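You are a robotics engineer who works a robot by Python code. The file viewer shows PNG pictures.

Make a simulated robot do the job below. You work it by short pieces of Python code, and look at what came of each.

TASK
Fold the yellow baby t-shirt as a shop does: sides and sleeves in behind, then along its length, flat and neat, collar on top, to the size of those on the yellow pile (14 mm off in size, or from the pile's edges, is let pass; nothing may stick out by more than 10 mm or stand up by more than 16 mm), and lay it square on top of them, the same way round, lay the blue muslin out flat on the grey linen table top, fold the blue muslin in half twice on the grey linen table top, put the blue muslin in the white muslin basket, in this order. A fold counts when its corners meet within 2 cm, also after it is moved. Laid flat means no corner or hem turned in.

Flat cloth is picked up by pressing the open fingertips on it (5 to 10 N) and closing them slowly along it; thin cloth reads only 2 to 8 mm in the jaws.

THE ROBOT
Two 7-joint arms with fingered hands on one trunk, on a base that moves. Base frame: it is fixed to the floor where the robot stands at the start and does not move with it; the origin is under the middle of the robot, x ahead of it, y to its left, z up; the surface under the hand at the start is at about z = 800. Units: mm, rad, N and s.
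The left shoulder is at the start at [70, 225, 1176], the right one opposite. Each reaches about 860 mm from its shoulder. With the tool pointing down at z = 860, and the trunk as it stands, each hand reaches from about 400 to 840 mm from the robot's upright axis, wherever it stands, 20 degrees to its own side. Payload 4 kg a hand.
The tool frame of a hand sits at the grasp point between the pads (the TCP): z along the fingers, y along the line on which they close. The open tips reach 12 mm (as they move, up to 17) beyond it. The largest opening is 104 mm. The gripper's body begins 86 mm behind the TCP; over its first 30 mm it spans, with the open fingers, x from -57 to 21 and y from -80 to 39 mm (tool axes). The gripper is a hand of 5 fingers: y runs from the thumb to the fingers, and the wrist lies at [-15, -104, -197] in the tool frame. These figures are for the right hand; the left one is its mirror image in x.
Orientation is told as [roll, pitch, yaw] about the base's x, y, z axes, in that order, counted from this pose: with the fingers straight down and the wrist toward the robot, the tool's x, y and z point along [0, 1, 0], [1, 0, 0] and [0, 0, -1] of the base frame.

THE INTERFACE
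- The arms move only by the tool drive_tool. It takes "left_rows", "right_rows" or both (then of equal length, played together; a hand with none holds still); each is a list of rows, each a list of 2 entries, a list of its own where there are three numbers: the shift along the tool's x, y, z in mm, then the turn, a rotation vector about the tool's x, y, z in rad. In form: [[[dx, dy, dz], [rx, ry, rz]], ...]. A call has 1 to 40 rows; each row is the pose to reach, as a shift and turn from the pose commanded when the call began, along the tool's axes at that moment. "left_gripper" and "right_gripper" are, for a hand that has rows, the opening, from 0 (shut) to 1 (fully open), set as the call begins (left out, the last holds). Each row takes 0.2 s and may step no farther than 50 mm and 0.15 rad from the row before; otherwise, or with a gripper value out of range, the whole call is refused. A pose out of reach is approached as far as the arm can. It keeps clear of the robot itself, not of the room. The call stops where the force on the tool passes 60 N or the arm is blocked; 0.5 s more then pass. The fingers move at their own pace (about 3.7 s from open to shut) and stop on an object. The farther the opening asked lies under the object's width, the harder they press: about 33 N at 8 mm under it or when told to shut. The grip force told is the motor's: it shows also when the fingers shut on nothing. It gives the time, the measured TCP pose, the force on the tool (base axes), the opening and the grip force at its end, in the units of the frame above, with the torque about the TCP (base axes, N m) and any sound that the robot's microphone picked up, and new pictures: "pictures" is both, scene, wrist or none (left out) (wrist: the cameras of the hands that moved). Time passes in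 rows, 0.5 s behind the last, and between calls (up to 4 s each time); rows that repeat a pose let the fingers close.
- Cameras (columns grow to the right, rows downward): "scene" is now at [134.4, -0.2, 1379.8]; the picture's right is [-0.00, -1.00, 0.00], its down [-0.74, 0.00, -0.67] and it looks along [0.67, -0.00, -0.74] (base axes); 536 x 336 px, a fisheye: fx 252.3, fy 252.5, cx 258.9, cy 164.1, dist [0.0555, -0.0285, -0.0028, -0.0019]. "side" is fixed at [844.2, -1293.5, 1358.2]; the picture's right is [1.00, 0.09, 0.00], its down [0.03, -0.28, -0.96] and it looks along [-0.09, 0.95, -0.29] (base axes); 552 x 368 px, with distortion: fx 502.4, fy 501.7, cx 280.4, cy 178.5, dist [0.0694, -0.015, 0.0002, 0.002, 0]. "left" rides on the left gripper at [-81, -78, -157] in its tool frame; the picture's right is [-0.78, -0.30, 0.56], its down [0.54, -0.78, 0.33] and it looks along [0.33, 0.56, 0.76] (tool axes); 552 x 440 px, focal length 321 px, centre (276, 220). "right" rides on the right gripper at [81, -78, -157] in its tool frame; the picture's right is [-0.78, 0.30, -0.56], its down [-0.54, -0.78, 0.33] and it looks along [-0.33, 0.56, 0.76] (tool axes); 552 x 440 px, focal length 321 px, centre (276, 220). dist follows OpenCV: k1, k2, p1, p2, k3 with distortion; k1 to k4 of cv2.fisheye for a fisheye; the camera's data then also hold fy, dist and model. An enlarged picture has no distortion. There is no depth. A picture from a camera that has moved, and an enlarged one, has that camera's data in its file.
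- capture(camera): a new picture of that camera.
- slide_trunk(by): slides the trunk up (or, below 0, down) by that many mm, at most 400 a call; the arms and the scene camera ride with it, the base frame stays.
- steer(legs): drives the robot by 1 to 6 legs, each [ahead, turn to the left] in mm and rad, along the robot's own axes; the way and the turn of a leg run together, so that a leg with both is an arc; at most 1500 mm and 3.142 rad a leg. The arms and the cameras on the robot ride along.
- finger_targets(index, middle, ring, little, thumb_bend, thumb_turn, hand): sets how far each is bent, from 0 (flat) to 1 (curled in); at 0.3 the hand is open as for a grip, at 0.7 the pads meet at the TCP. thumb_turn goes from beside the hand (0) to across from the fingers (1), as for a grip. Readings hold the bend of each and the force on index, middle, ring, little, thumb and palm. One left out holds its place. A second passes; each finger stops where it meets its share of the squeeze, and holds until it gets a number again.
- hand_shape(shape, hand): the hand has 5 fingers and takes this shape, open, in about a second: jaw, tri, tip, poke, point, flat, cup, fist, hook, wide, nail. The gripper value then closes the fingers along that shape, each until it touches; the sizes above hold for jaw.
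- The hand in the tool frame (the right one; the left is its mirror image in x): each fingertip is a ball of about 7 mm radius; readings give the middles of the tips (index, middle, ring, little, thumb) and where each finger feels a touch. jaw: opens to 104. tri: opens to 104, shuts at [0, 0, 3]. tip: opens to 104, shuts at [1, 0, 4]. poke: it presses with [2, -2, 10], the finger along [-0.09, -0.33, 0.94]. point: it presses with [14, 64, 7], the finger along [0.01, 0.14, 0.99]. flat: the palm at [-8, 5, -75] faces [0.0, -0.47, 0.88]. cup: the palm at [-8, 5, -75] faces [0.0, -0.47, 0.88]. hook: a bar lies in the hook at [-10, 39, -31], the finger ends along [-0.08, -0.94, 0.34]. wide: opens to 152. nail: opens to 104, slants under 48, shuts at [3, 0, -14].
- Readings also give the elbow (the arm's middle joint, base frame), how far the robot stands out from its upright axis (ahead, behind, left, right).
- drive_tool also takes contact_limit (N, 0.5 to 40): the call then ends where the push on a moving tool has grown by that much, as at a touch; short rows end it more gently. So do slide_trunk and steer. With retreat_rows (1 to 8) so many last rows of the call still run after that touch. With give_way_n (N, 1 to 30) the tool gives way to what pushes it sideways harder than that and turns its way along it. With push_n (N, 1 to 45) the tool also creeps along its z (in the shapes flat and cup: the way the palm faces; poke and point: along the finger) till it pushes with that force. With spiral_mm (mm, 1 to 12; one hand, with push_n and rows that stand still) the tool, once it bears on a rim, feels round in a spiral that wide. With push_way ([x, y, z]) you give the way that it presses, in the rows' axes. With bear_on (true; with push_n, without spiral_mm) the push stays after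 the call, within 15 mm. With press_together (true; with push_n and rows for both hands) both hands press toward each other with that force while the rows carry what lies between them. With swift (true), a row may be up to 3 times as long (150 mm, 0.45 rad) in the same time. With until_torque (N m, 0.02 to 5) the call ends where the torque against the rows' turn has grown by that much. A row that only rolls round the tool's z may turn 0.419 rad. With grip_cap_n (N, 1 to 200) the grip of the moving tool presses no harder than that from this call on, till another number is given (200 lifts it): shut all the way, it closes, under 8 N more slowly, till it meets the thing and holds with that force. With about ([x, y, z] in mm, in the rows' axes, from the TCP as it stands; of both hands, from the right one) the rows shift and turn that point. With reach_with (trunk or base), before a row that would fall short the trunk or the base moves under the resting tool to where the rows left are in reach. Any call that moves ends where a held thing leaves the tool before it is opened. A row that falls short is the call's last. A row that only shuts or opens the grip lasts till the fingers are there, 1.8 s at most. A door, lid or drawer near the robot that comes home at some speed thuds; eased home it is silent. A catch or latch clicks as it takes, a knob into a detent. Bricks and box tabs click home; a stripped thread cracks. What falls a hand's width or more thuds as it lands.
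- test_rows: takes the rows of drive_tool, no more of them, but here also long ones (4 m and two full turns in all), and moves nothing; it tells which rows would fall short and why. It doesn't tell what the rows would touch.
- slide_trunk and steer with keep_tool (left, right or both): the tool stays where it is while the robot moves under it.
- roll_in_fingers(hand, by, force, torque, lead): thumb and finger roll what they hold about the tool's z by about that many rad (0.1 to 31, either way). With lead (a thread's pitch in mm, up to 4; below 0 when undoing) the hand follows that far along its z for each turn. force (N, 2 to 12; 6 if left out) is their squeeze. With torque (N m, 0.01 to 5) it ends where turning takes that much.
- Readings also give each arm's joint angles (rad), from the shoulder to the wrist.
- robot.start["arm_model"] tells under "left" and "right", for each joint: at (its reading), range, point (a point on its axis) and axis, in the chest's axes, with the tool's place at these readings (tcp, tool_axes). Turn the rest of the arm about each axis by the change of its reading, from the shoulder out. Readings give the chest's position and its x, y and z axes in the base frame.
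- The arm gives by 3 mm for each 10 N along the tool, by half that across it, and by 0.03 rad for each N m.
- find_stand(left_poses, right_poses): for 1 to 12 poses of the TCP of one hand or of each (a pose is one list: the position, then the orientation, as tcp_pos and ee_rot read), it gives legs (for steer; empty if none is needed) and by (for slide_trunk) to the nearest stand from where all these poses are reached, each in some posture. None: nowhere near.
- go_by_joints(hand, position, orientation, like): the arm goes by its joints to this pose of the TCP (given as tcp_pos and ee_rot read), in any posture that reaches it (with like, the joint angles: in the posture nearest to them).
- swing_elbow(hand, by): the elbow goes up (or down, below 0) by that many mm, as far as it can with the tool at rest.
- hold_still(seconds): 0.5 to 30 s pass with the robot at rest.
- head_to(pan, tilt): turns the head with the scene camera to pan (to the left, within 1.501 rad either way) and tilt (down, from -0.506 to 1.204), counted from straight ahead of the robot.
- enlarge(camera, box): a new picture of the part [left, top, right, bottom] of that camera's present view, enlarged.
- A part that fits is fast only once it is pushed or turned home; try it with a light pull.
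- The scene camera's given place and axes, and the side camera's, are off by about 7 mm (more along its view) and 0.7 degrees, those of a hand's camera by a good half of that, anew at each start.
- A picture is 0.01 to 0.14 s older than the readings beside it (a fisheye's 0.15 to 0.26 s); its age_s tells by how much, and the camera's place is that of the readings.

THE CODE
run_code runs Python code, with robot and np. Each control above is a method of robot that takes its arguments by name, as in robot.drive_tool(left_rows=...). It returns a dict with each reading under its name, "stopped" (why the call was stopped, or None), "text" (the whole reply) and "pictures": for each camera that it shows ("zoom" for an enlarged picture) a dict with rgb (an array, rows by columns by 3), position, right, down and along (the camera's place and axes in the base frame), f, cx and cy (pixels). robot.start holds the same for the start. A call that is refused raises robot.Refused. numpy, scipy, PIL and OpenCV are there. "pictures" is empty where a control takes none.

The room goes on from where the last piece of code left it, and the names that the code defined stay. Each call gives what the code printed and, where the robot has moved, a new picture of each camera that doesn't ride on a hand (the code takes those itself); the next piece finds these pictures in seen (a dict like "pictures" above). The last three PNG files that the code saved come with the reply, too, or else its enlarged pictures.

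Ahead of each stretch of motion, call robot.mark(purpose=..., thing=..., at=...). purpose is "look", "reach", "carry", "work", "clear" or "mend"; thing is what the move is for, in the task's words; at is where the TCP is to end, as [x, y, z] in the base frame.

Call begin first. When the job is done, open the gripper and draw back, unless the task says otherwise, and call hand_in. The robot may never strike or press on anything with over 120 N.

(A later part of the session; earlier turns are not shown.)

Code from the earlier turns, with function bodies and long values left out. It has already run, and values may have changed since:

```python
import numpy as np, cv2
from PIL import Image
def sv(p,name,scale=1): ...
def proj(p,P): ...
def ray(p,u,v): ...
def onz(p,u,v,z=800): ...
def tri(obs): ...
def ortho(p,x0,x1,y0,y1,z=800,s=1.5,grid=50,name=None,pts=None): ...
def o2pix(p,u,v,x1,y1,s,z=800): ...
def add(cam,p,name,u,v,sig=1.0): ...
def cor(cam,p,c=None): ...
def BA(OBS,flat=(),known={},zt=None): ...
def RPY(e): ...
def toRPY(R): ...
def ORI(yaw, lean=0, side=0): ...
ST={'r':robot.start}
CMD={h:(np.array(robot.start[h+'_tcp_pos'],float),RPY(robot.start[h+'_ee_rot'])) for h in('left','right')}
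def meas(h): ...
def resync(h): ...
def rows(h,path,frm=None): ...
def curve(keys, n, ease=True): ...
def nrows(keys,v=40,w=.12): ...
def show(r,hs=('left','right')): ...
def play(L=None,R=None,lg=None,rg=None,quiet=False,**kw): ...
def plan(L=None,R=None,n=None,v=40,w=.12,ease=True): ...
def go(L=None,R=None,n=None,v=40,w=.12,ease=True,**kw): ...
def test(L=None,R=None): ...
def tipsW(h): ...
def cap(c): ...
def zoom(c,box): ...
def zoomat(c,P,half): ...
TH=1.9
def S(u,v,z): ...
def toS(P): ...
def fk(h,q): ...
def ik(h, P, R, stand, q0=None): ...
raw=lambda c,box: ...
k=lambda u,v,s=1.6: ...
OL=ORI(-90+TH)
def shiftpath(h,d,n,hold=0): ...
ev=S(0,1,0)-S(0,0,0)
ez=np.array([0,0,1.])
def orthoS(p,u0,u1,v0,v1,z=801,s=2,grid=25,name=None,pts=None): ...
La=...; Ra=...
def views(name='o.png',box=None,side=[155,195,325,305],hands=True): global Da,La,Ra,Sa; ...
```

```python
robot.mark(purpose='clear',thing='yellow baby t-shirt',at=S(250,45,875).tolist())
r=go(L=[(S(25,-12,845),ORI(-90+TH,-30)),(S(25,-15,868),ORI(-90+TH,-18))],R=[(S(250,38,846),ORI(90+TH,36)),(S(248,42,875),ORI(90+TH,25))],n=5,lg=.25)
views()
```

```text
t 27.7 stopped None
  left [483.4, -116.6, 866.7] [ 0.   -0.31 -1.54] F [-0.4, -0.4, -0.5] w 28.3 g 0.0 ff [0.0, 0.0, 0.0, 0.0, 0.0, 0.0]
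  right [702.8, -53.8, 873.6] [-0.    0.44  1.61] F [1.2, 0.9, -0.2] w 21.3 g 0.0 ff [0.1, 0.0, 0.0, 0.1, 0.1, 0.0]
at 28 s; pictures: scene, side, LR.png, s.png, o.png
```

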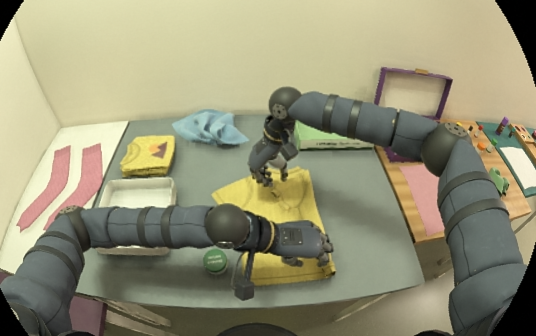

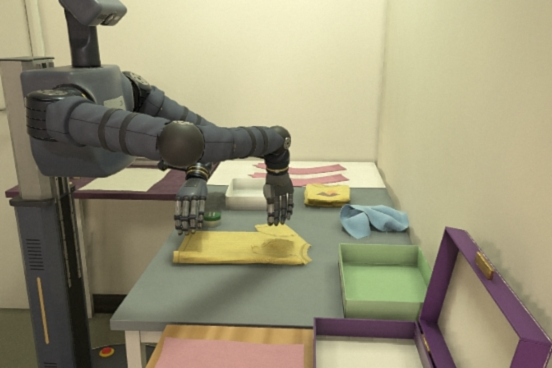

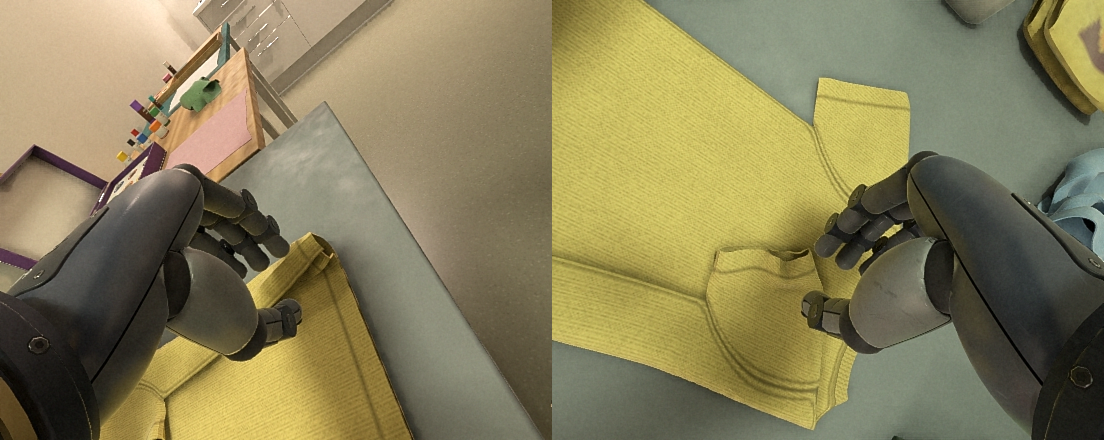

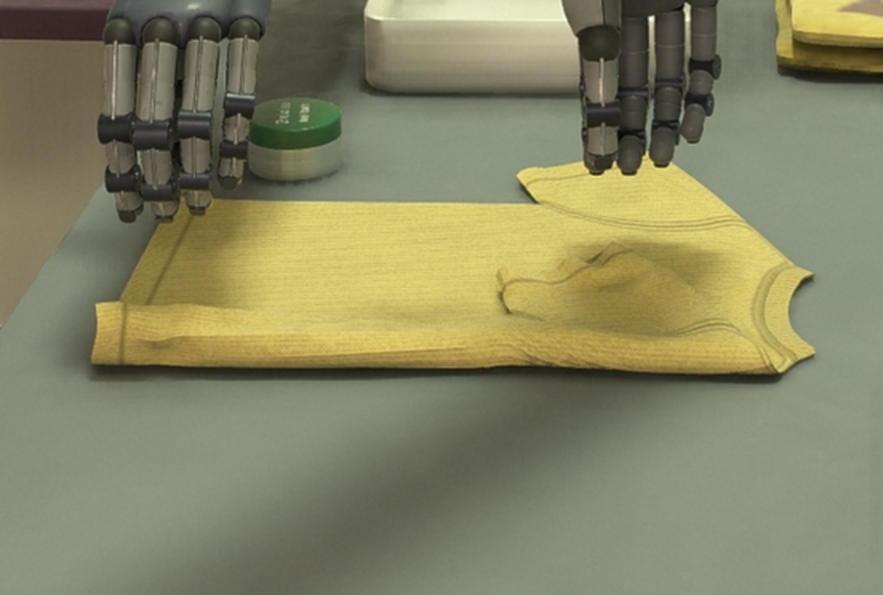

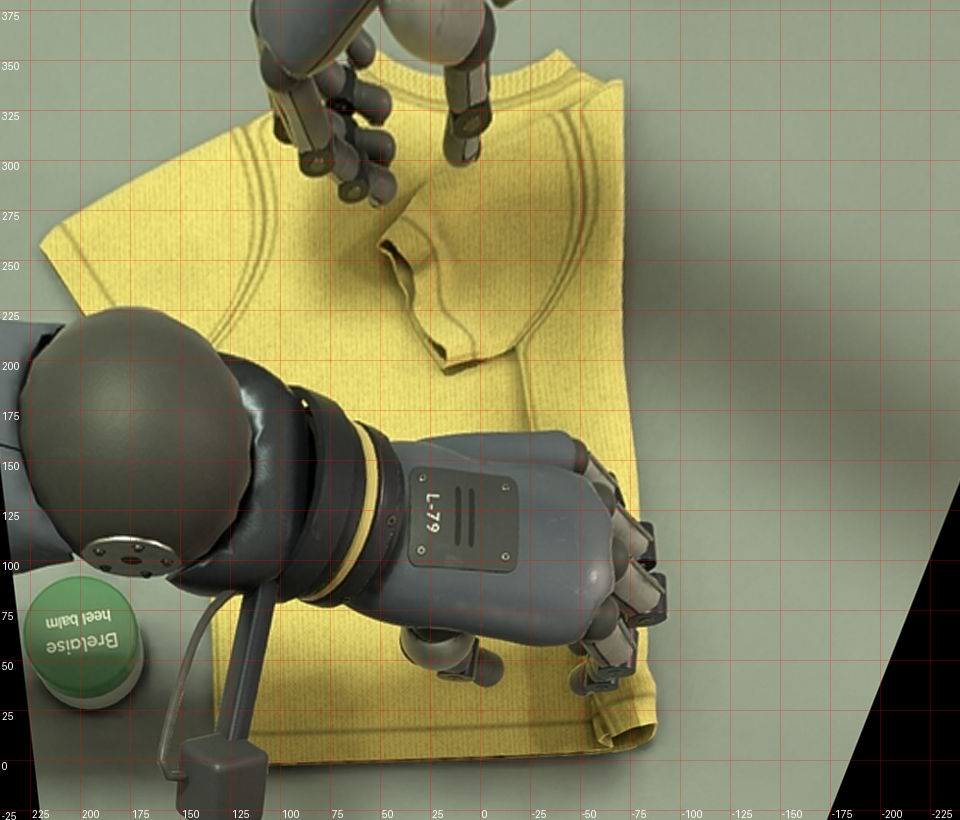

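```python
A=zoomat('left',S(15,-62,810),45); sv(A,'L.png',1.6)
B=zoomat('scene',S(15,-65,810),18); sv(B,'a.png',1.4)
C=zoomat('side',S(30,-70,810),28); sv(C,'s.png',1.5)
```

```text
at 28 s; pictures: L.png, a.png, s.png
```

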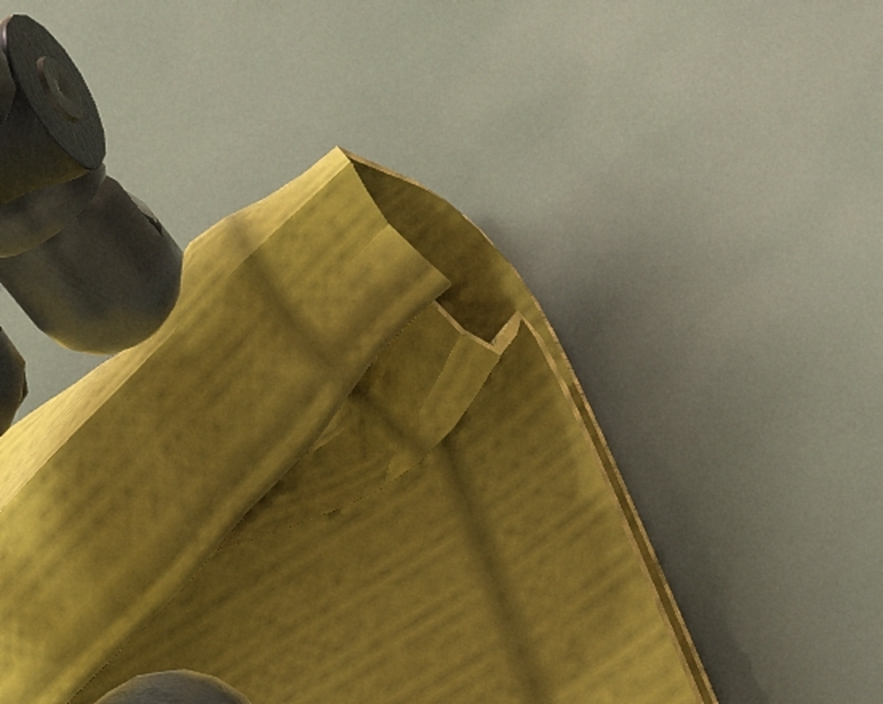

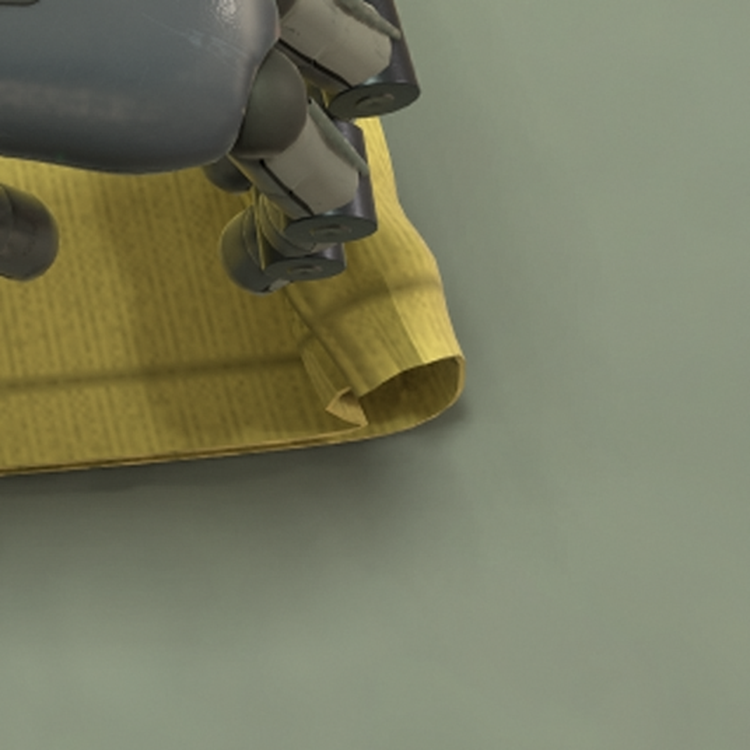

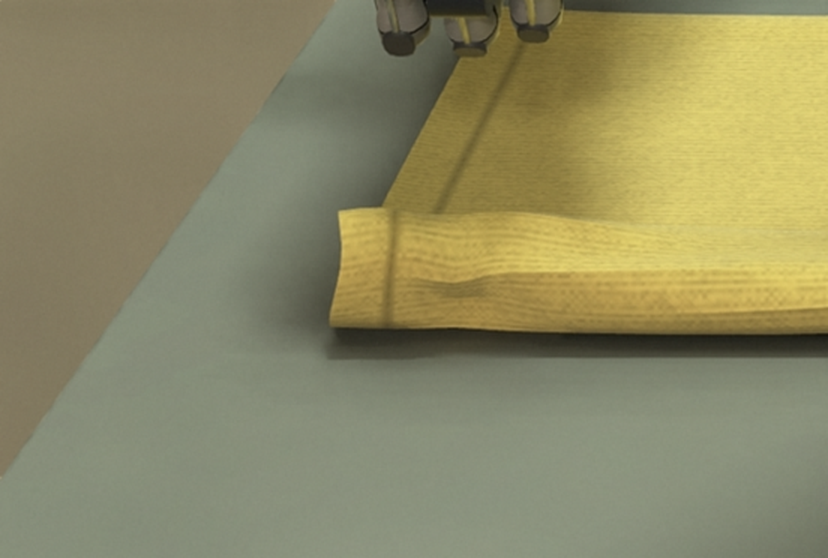

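```python
def T(*obs):
    X,res=tri([(p,*k(u,v,s)) for p,u,v,s in obs]); return np.array([*toS(X),X[2]]).round(1),res
for n,a,b in [('top',(339,148),(462,355)),('seam',(451,287),(359,397)),('crease',(495,352),(327,408)),('inner',(521,314),(366,427)),('seam hemline',(336,372),(312,331))]:
    print(n,T((A,*a,1.6),(B,*b,1.4)))
print(T((A,339,148,1.6),(B,462,355,1.4),(C,341,252,1.5)))
orthoS(La,-20,260,-120,40,z=808,s=3,grid=10,name='o.png')
```

```text
top (array([ 12.1, -80.2, 825.6]), array([1.2, 1.2]))
seam (array([  7.5, -60.9, 818.8]), array([1.2, 1.2]))
crease (array([  7.5, -56.2, 812.4]), array([1.1, 1.1]))
inner (array([  5.8, -64.7, 806. ]), array([1.2, 1.2]))
seam hemline (array([ 18.4, -52.5, 825.6]), array([1.9, 1.9]))
(array([ 13.5, -81.7, 823.2]), array([1.1, 1.8, 1.2]))
at 28 s; pictures: o.png
```

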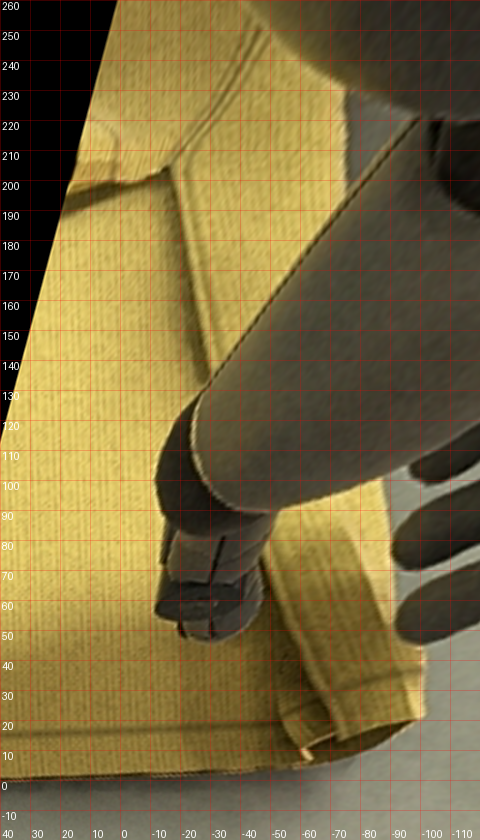

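```python
O30=ORI(-90+TH,-30)
robot.mark(purpose='mend',thing='yellow baby t-shirt',at=S(22,-48,819).tolist())
r=go(L=[(S(22,-52,848),ORI(-90+TH,-27)),(S(22,-56,826),O30)],n=5)
A=zoomat('left',meas('left')[0],75)
r=play(L=shiftpath('left',S(22,-48,819.5)-CMD['left'][0],5,2),lg=0,grip_cap_n=10)
print(r['left_fingertips'],r['left_bend'])
B=zoomat('left',meas('left')[0],75)
Image.fromarray(np.hstack([A['rgb'],B['rgb']])).save('LR.png')
C=zoomat('scene',S(15,-55,810),20); sv(C,'a.png',1.3)
```

```text
t 29.1 stopped None
  left [481.7, -157.2, 825.0] [ 0.   -0.52 -1.54] F [-0.3, -1.0, 2.9] w 24.5 g 0.1 ff [0.0, 0.0, 0.0, 0.0, 0.0, 0.1]
t 30.7 stopped None
  left [481.3, -149.5, 818.2] [ 0.   -0.52 -1.54] F [-0.4, -1.4, 3.1] w 0.0 g 9.7 ff [0.1, 0.0, 0.0, 0.1, 0.1, 0.0]
[[-5.7, 1.6, 4.3], [12.1, 5.4, 5.7], [27.9, 0.0, 0.2], [42.4, 2.3, -13.2], [0.6, -4.6, 3.9]] [0.71, 0.7, 0.72, 0.72, 0.7, 1.0]
at 31 s; pictures: scene, side, LR.png, a.png
```

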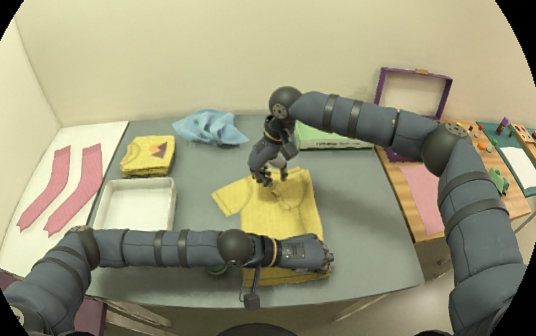

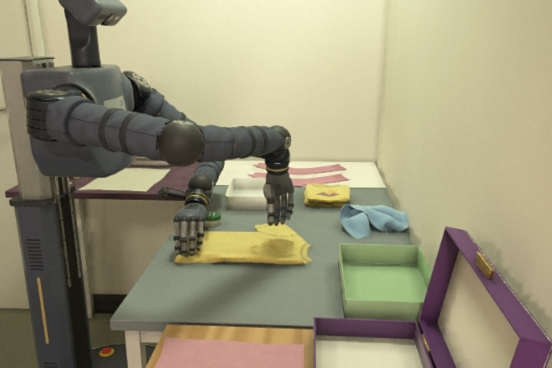

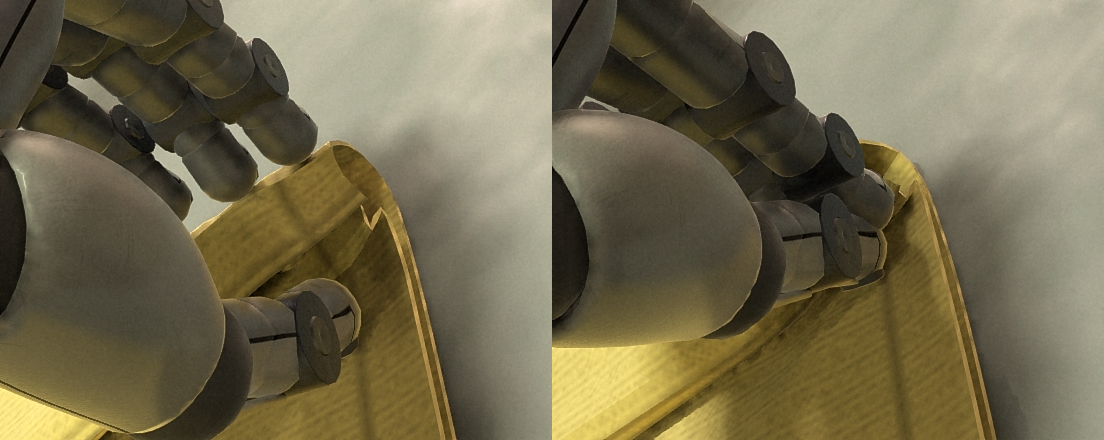

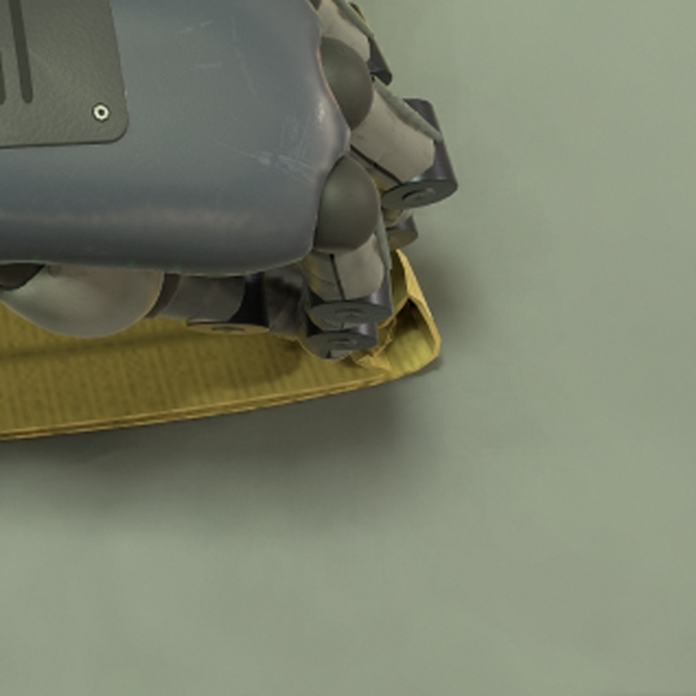

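```python
robot.mark(purpose='mend',thing='yellow baby t-shirt',at=S(20,-22,823).tolist())
r=go(L=[(S(21,-38,828),ORI(-90+TH,-33)),(S(20,-22,824),ORI(-90+TH,-36))],n=6)
print(r['left_fingertips'],r['left_bend'])
B=zoomat('left',meas('left')[0],100); sv(B,'L.png',1.3)
Da=zoom('side',[155,195,325,305]); sv(Da,'s.png',1.6)
Sa=zoom('scene',[205,150,370,300]); orthoS(Sa,-30,380,-240,240,name='o.png');
```

```text
t 32.3 stopped None
  left [478.9, -123.0, 822.9] [-0.   -0.63 -1.54] F [-1.5, -0.8, 0.6] w 0.0 g 9.6 ff [0.0, 0.0, 0.1, 0.1, 0.1, 0.1]
[[-4.7, 2.9, 3.7], [12.0, 5.3, 6.0], [27.9, 0.0, 0.2], [42.4, 2.3, -13.2], [0.6, -4.6, 3.9]] [0.7, 0.7, 0.72, 0.72, 0.7, 1.0]
at 32 s; pictures: scene, side, L.png, s.png, o.png
```

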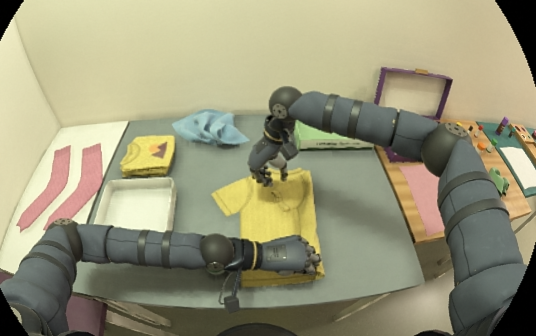

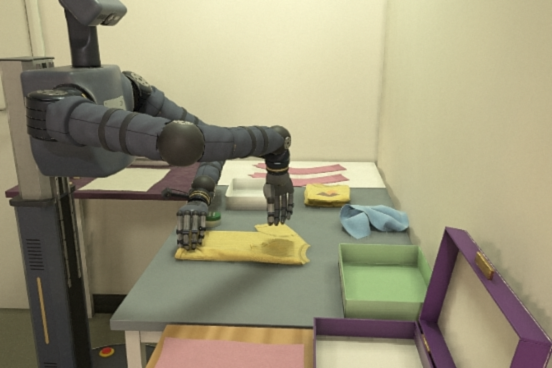

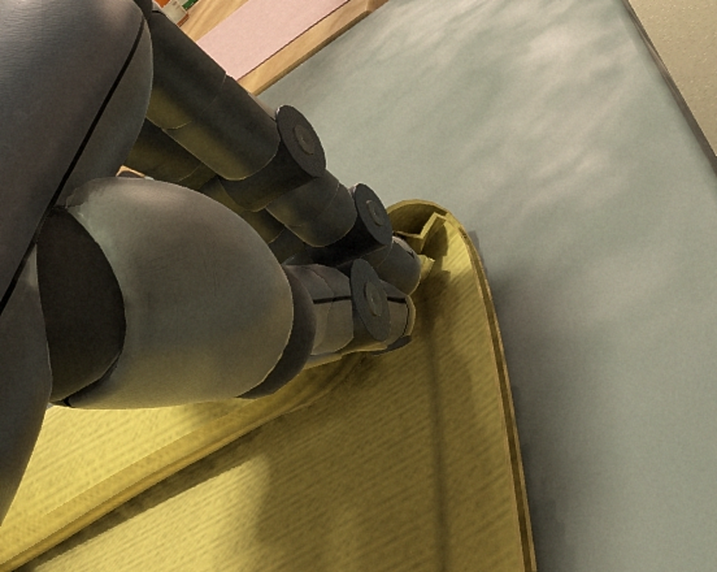

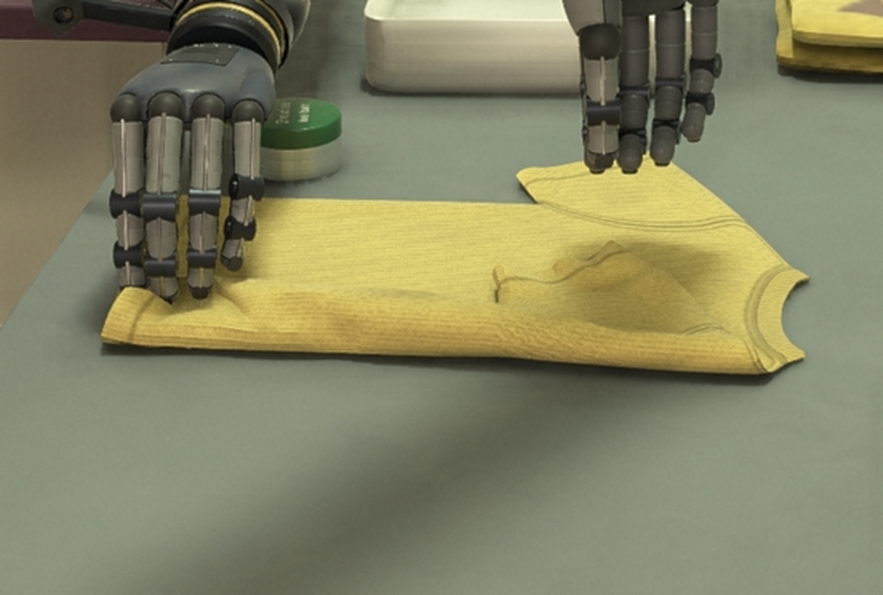

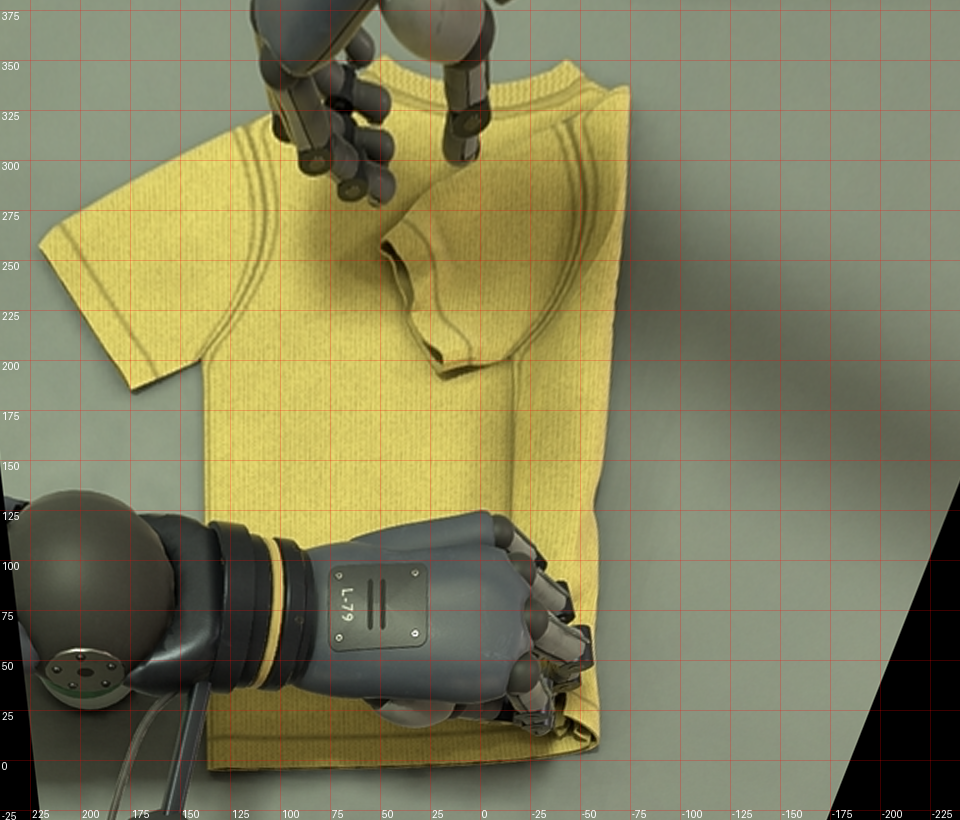

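```python
robot.mark(purpose='mend',thing='yellow baby t-shirt',at=S(20,-42,823).tolist())
r=go(L=[(S(20,-42,824),ORI(-90+TH,-38))],n=5)
B=zoomat('left',meas('left')[0],100); sv(B,'L.png',1.3)
C=zoomat('scene',S(15,-50,810),20); sv(C,'a.png',1.3)
Sa=zoom('scene',[205,150,370,300]); orthoS(Sa,-30,380,-240,240,name='o.png');
```

```text
t 33.8 stopped None
  left [478.9, -143.6, 822.4] [-0.   -0.66 -1.54] F [-1.3, 0.8, 0.3] w 0.0 g 10.0 ff [0.0, 0.0, 0.0, 0.0, 0.1, 0.0]
at 34 s; pictures: scene, side, L.png, a.png, o.png
```

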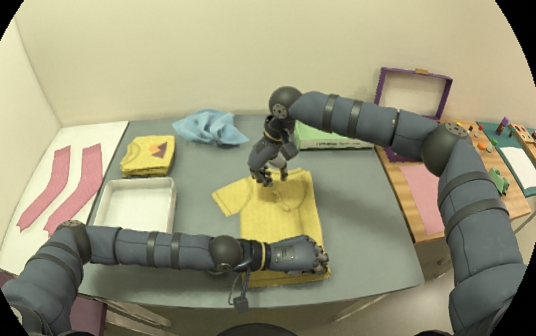

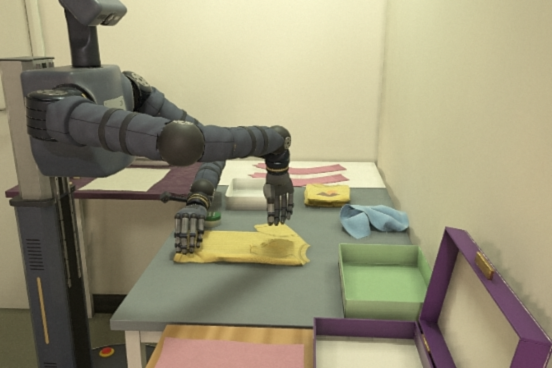

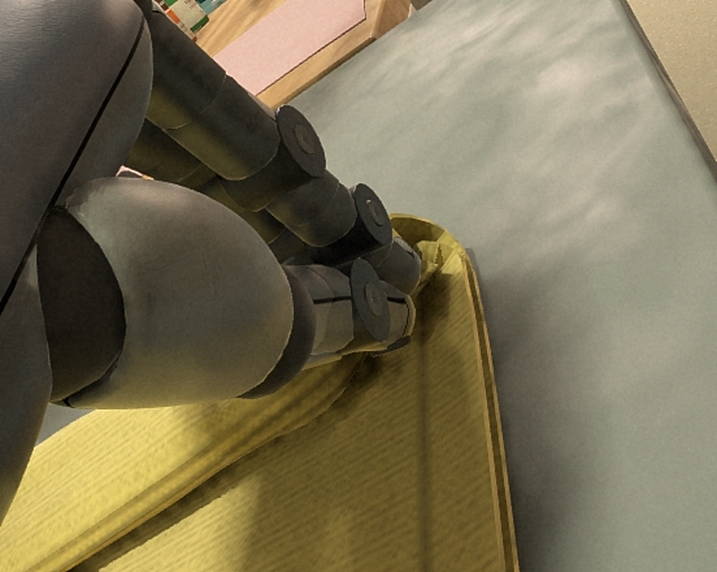

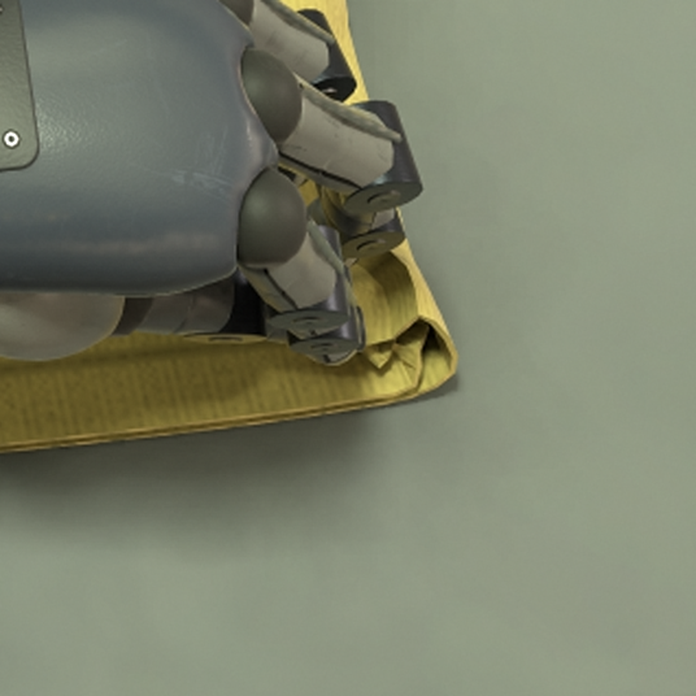

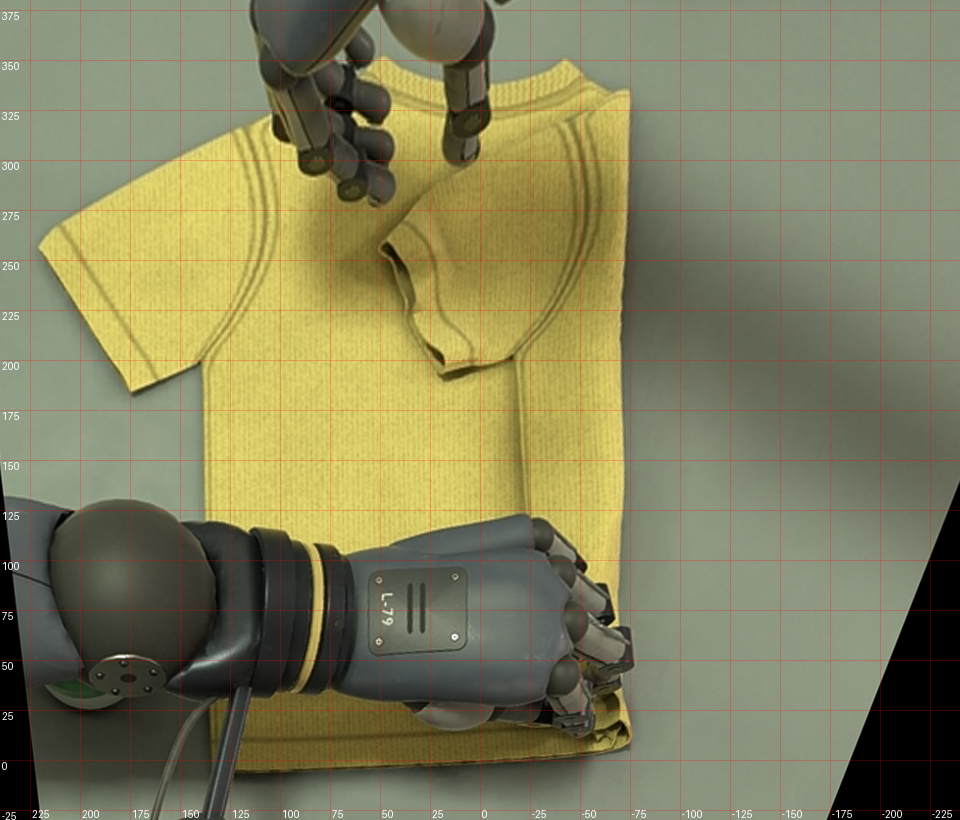

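```python
robot.mark(purpose='clear',thing='yellow baby t-shirt',at=S(25,0,870).tolist())
p,R=CMD['left']
path=[(p+ez*1,R),(p+ez*2,R),(p+ez*3,R)]+curve([(p+ez*3,R),(S(20,-22,836),R),(S(22,10,872),ORI(-90+TH,-25))],6)
r=play(L=path,lg=.2)
B=zoomat('left',S(15,-50,810),70); sv(B,'L.png',1.3)
Da=zoom('side',[155,195,325,305]); sv(Da,'s.png',1.6)
Sa=zoom('scene',[205,150,370,300]); orthoS(Sa,-30,380,-240,240,name='o.png');
```

```text
t 36.0 stopped None
  left [479.8, -91.5, 871.0] [ 0.   -0.44 -1.54] F [-0.9, 0.5, 0.0] w 19.9 g 0.0 ff [0.1, 0.0, 0.0, 0.0, 0.0, 0.1]
at 36 s; pictures: scene, side, L.png, s.png, o.png
```

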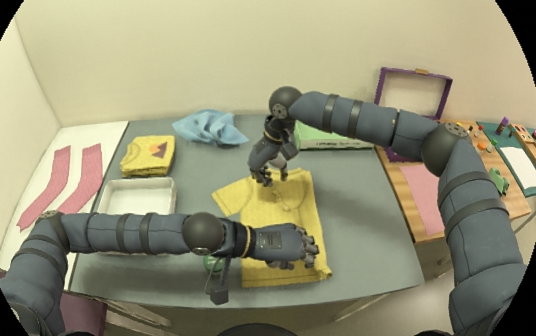

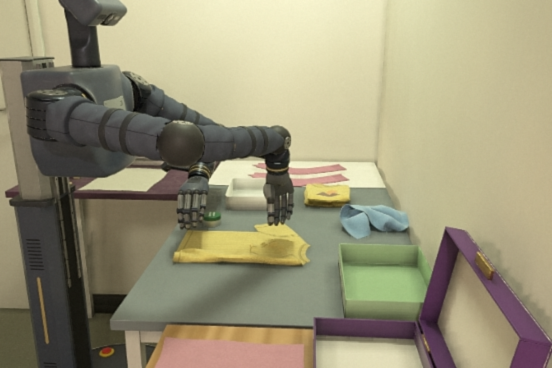

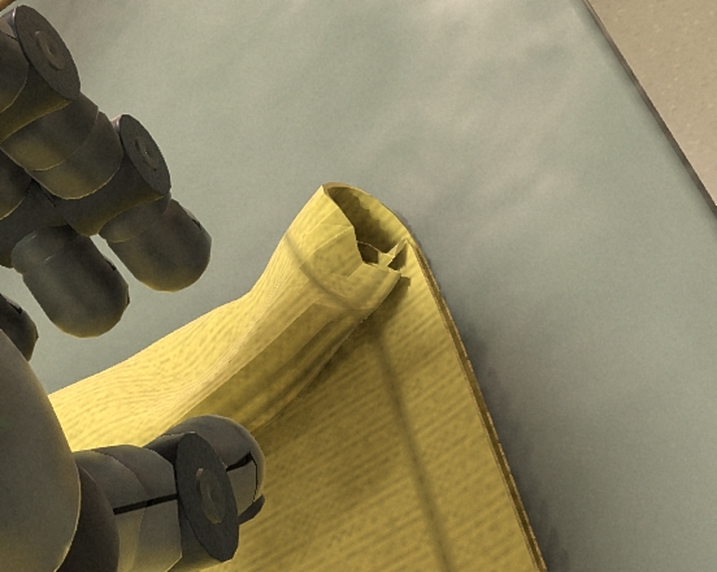

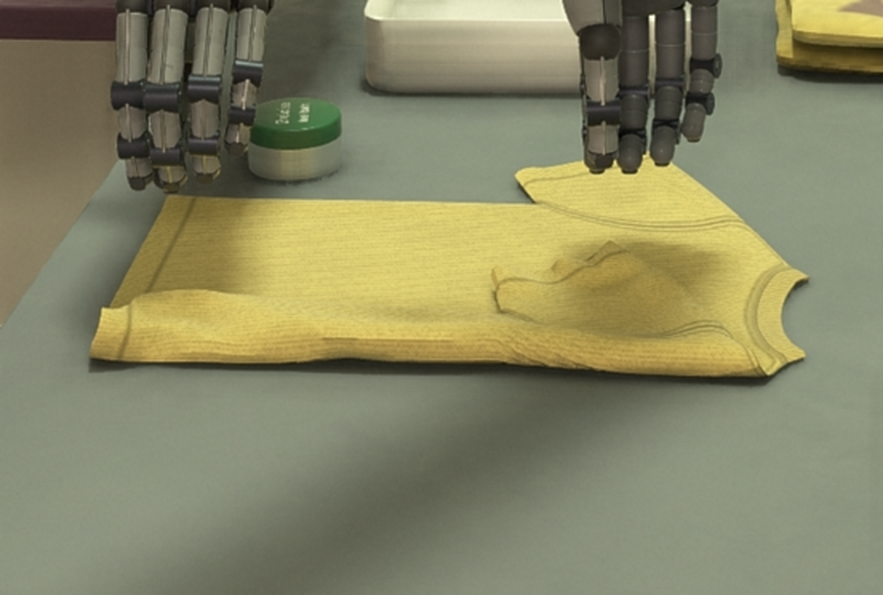

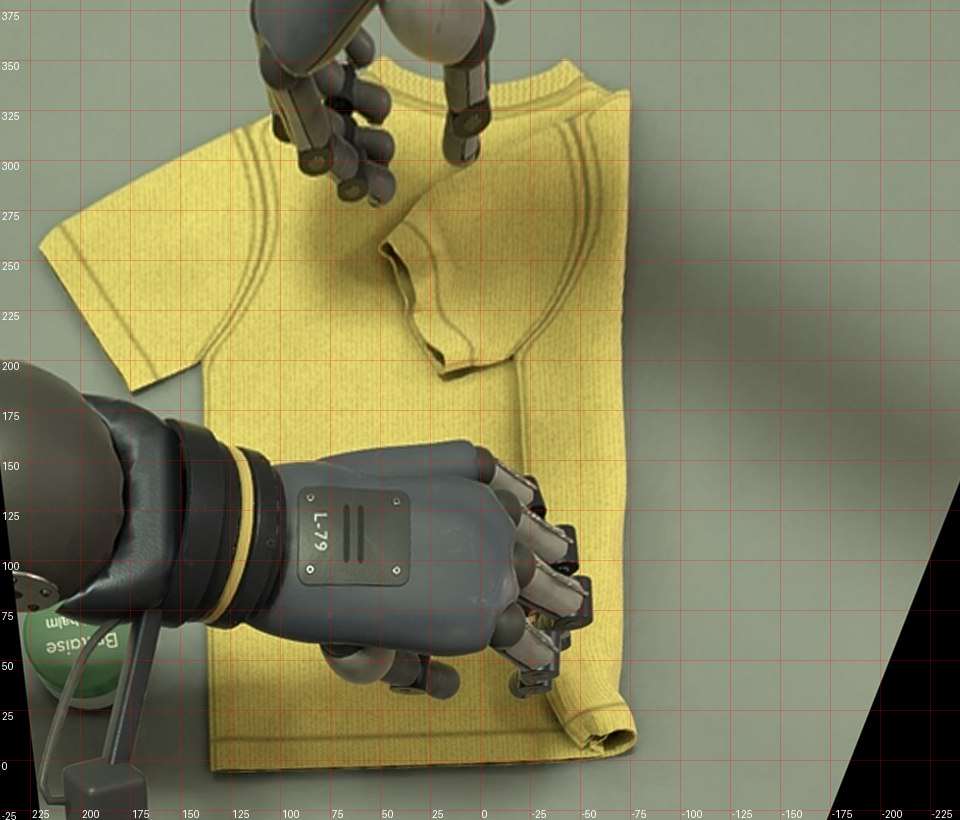

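```python
A=zoomat('left',S(12,-55,812),32); sv(A,'L.png',1.6)
B=zoomat('scene',S(15,-55,810),15); sv(B,'a.png',1.5)
C=zoomat('side',S(40,-60,810),32); sv(C,'s.png',1.5)
```

```text
at 36 s; pictures: L.png, a.png, s.png
```

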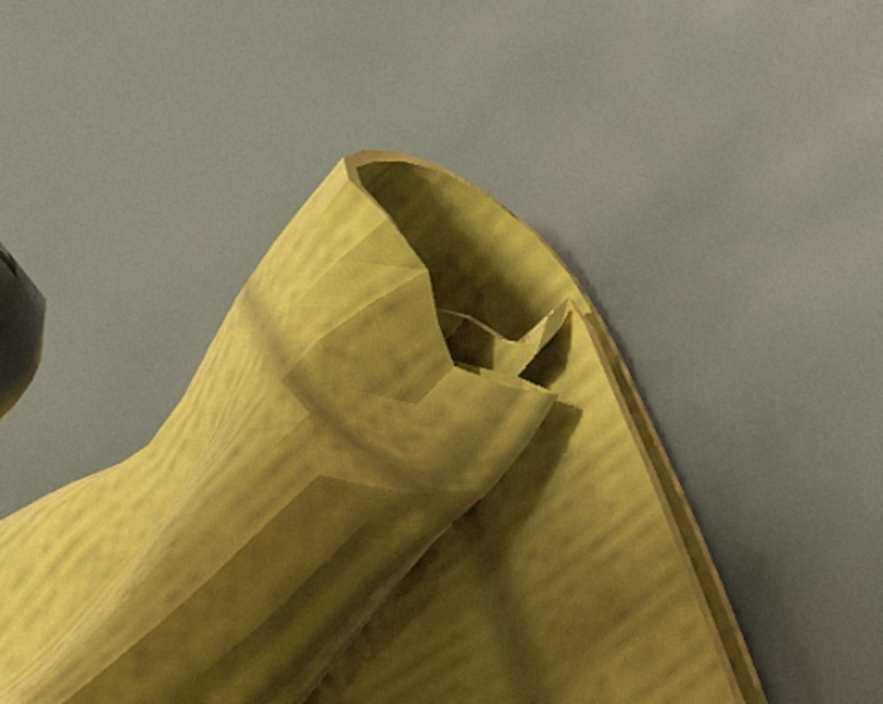

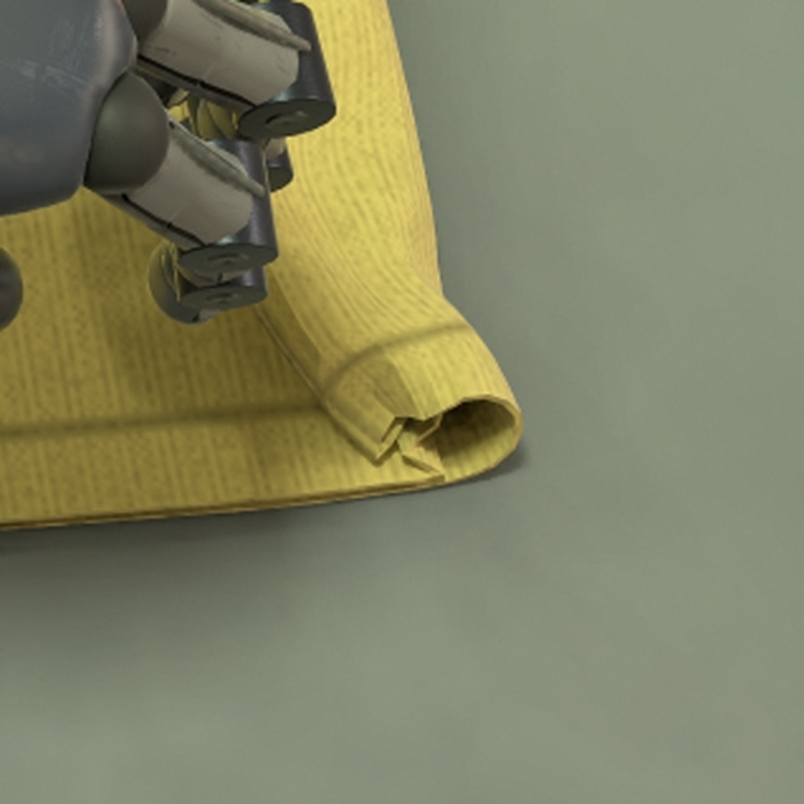

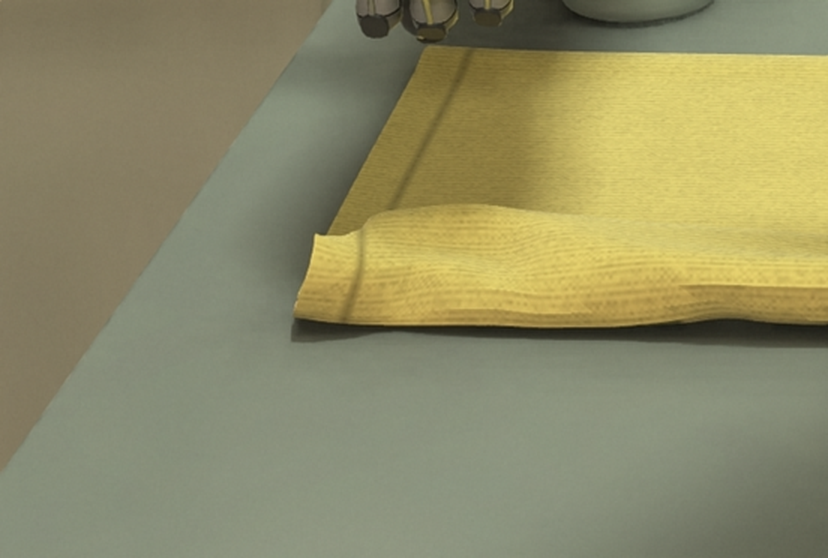

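```python
for n,a,b in [('top',(347,160),(505,398)),('a',(428,270),(425,420)),('a2',(428,270),(455,402)),('dent',(455,365),(397,417)),('dent2',(455,365),(425,420)),('seam',(555,395),(378,462)),('inner',(570,298),(443,478)),('in2',(515,372),(403,452)),('seam hemline',(455,522),(322,400))]:
    print(n,T((A,*a,1.6),(B,*b,1.5)))
for uv in [(317,234),(296,305),(480,205),(365,225)]:
    d=ray(C,*k(*uv,1.5)); 
    print(uv,[np.array([*toS(C['position']+d*((S(0,v,0)-C['position'])@ev)/(d@ev)),(C['position']+d*((S(0,v,0)-C['position'])@ev)/(d@ev))[2]]).round(0) for v in(-70,-55,-40)])
sv(Ra:=zoomat('right',S(220,0,810),110),'R.png',1.5)
```

```text
top (array([ 10.7, -70.1, 821.1]), array([1.6, 1.6]))
a (array([  7.8, -55.7, 818.7]), array([1.1, 1.1]))
a2 (array([ 11.4, -63.6, 812.6]), array([0.1, 0.1]))
dent (array([ 10.5, -52.7, 811.8]), array([1.1, 1.1]))
dent2 (array([ 12. , -59.1, 806.4]), array([1.8, 1.8]))
seam (array([  4.6, -48.8, 807.4]), array([1.4, 1.4]))
inner (array([  2.1, -60.6, 805. ]), array([1.4, 1.4]))
in2 (array([  6.7, -53.7, 807.2]), array([2., 2.]))
seam hemline (array([ 14.8, -40.4, 809. ]), array([1.1, 1.1]))
(317, 234) [array([ 15., -70., 827.]), array([ 10., -55., 820.]), array([  6., -40., 813.])]
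(296, 305) [array([  7., -70., 804.]), array([  3., -55., 797.]), array([ -2., -40., 790.])]
(480, 205) [array([ 62., -70., 837.]), array([ 59., -55., 830.]), array([ 55., -40., 823.])]
(365, 225) [array([ 29., -70., 830.]), array([ 25., -55., 823.]), array([ 20., -40., 816.])]
at 36 s; pictures: R.png
```

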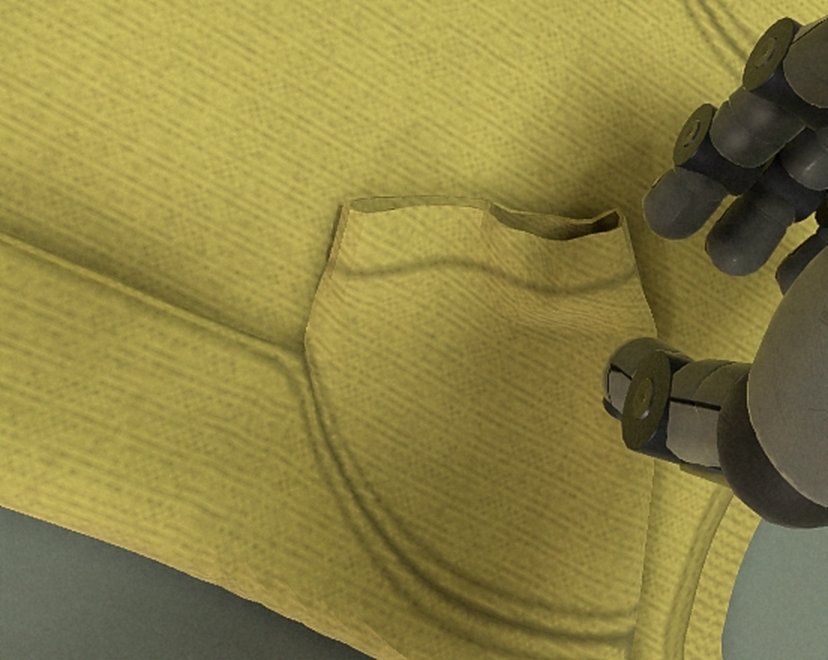

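```python
robot.mark(purpose='mend',thing='yellow baby t-shirt',at=S(14,-18,814).tolist())
r=go(L=[(S(15,-38,856),ORI(-90+TH,-8)),(S(14,-45,836),OL)],n=6,lg=.45)
r=go(L=[(S(14,-38,825),OL),(S(14,-20,817),OL)],n=7)
print(toS(tipsW('left')).round(1).tolist(),tipsW('left')[:,2].round(1))
A=zoomat('left',S(12,-50,808),70); sv(A,'L.png',1.5)
B=zoomat('scene',S(15,-50,810),20); sv(B,'a.png',1.3)
C=zoomat('side',S(40,-60,810),32); sv(C,'s.png',1.5)
```

```text
t 37.6 stopped None
  left [473.2, -146.9, 834.7] [ 0.    0.   -1.54] F [2.4, 0.3, 2.0] w 45.8 g 0.0 ff [0.0, 0.0, 0.0, 0.1, 0.1, 0.0]
t 39.2 stopped None
  left [472.9, -122.0, 815.5] [ 0.   -0.   -1.54] F [0.8, -1.1, 2.0] w 46.2 g 0.1 ff [0.1, 0.1, 0.0, 0.0, 0.1, 0.0]
[[9.6, -48.8], [26.7, -50.3], [43.8, -50.7], [58.4, -52.2], [16.1, 12.2]] [811.6 812.  815.7 827.  813. ]
at 39 s; pictures: scene, side, L.png, a.png, s.png
```

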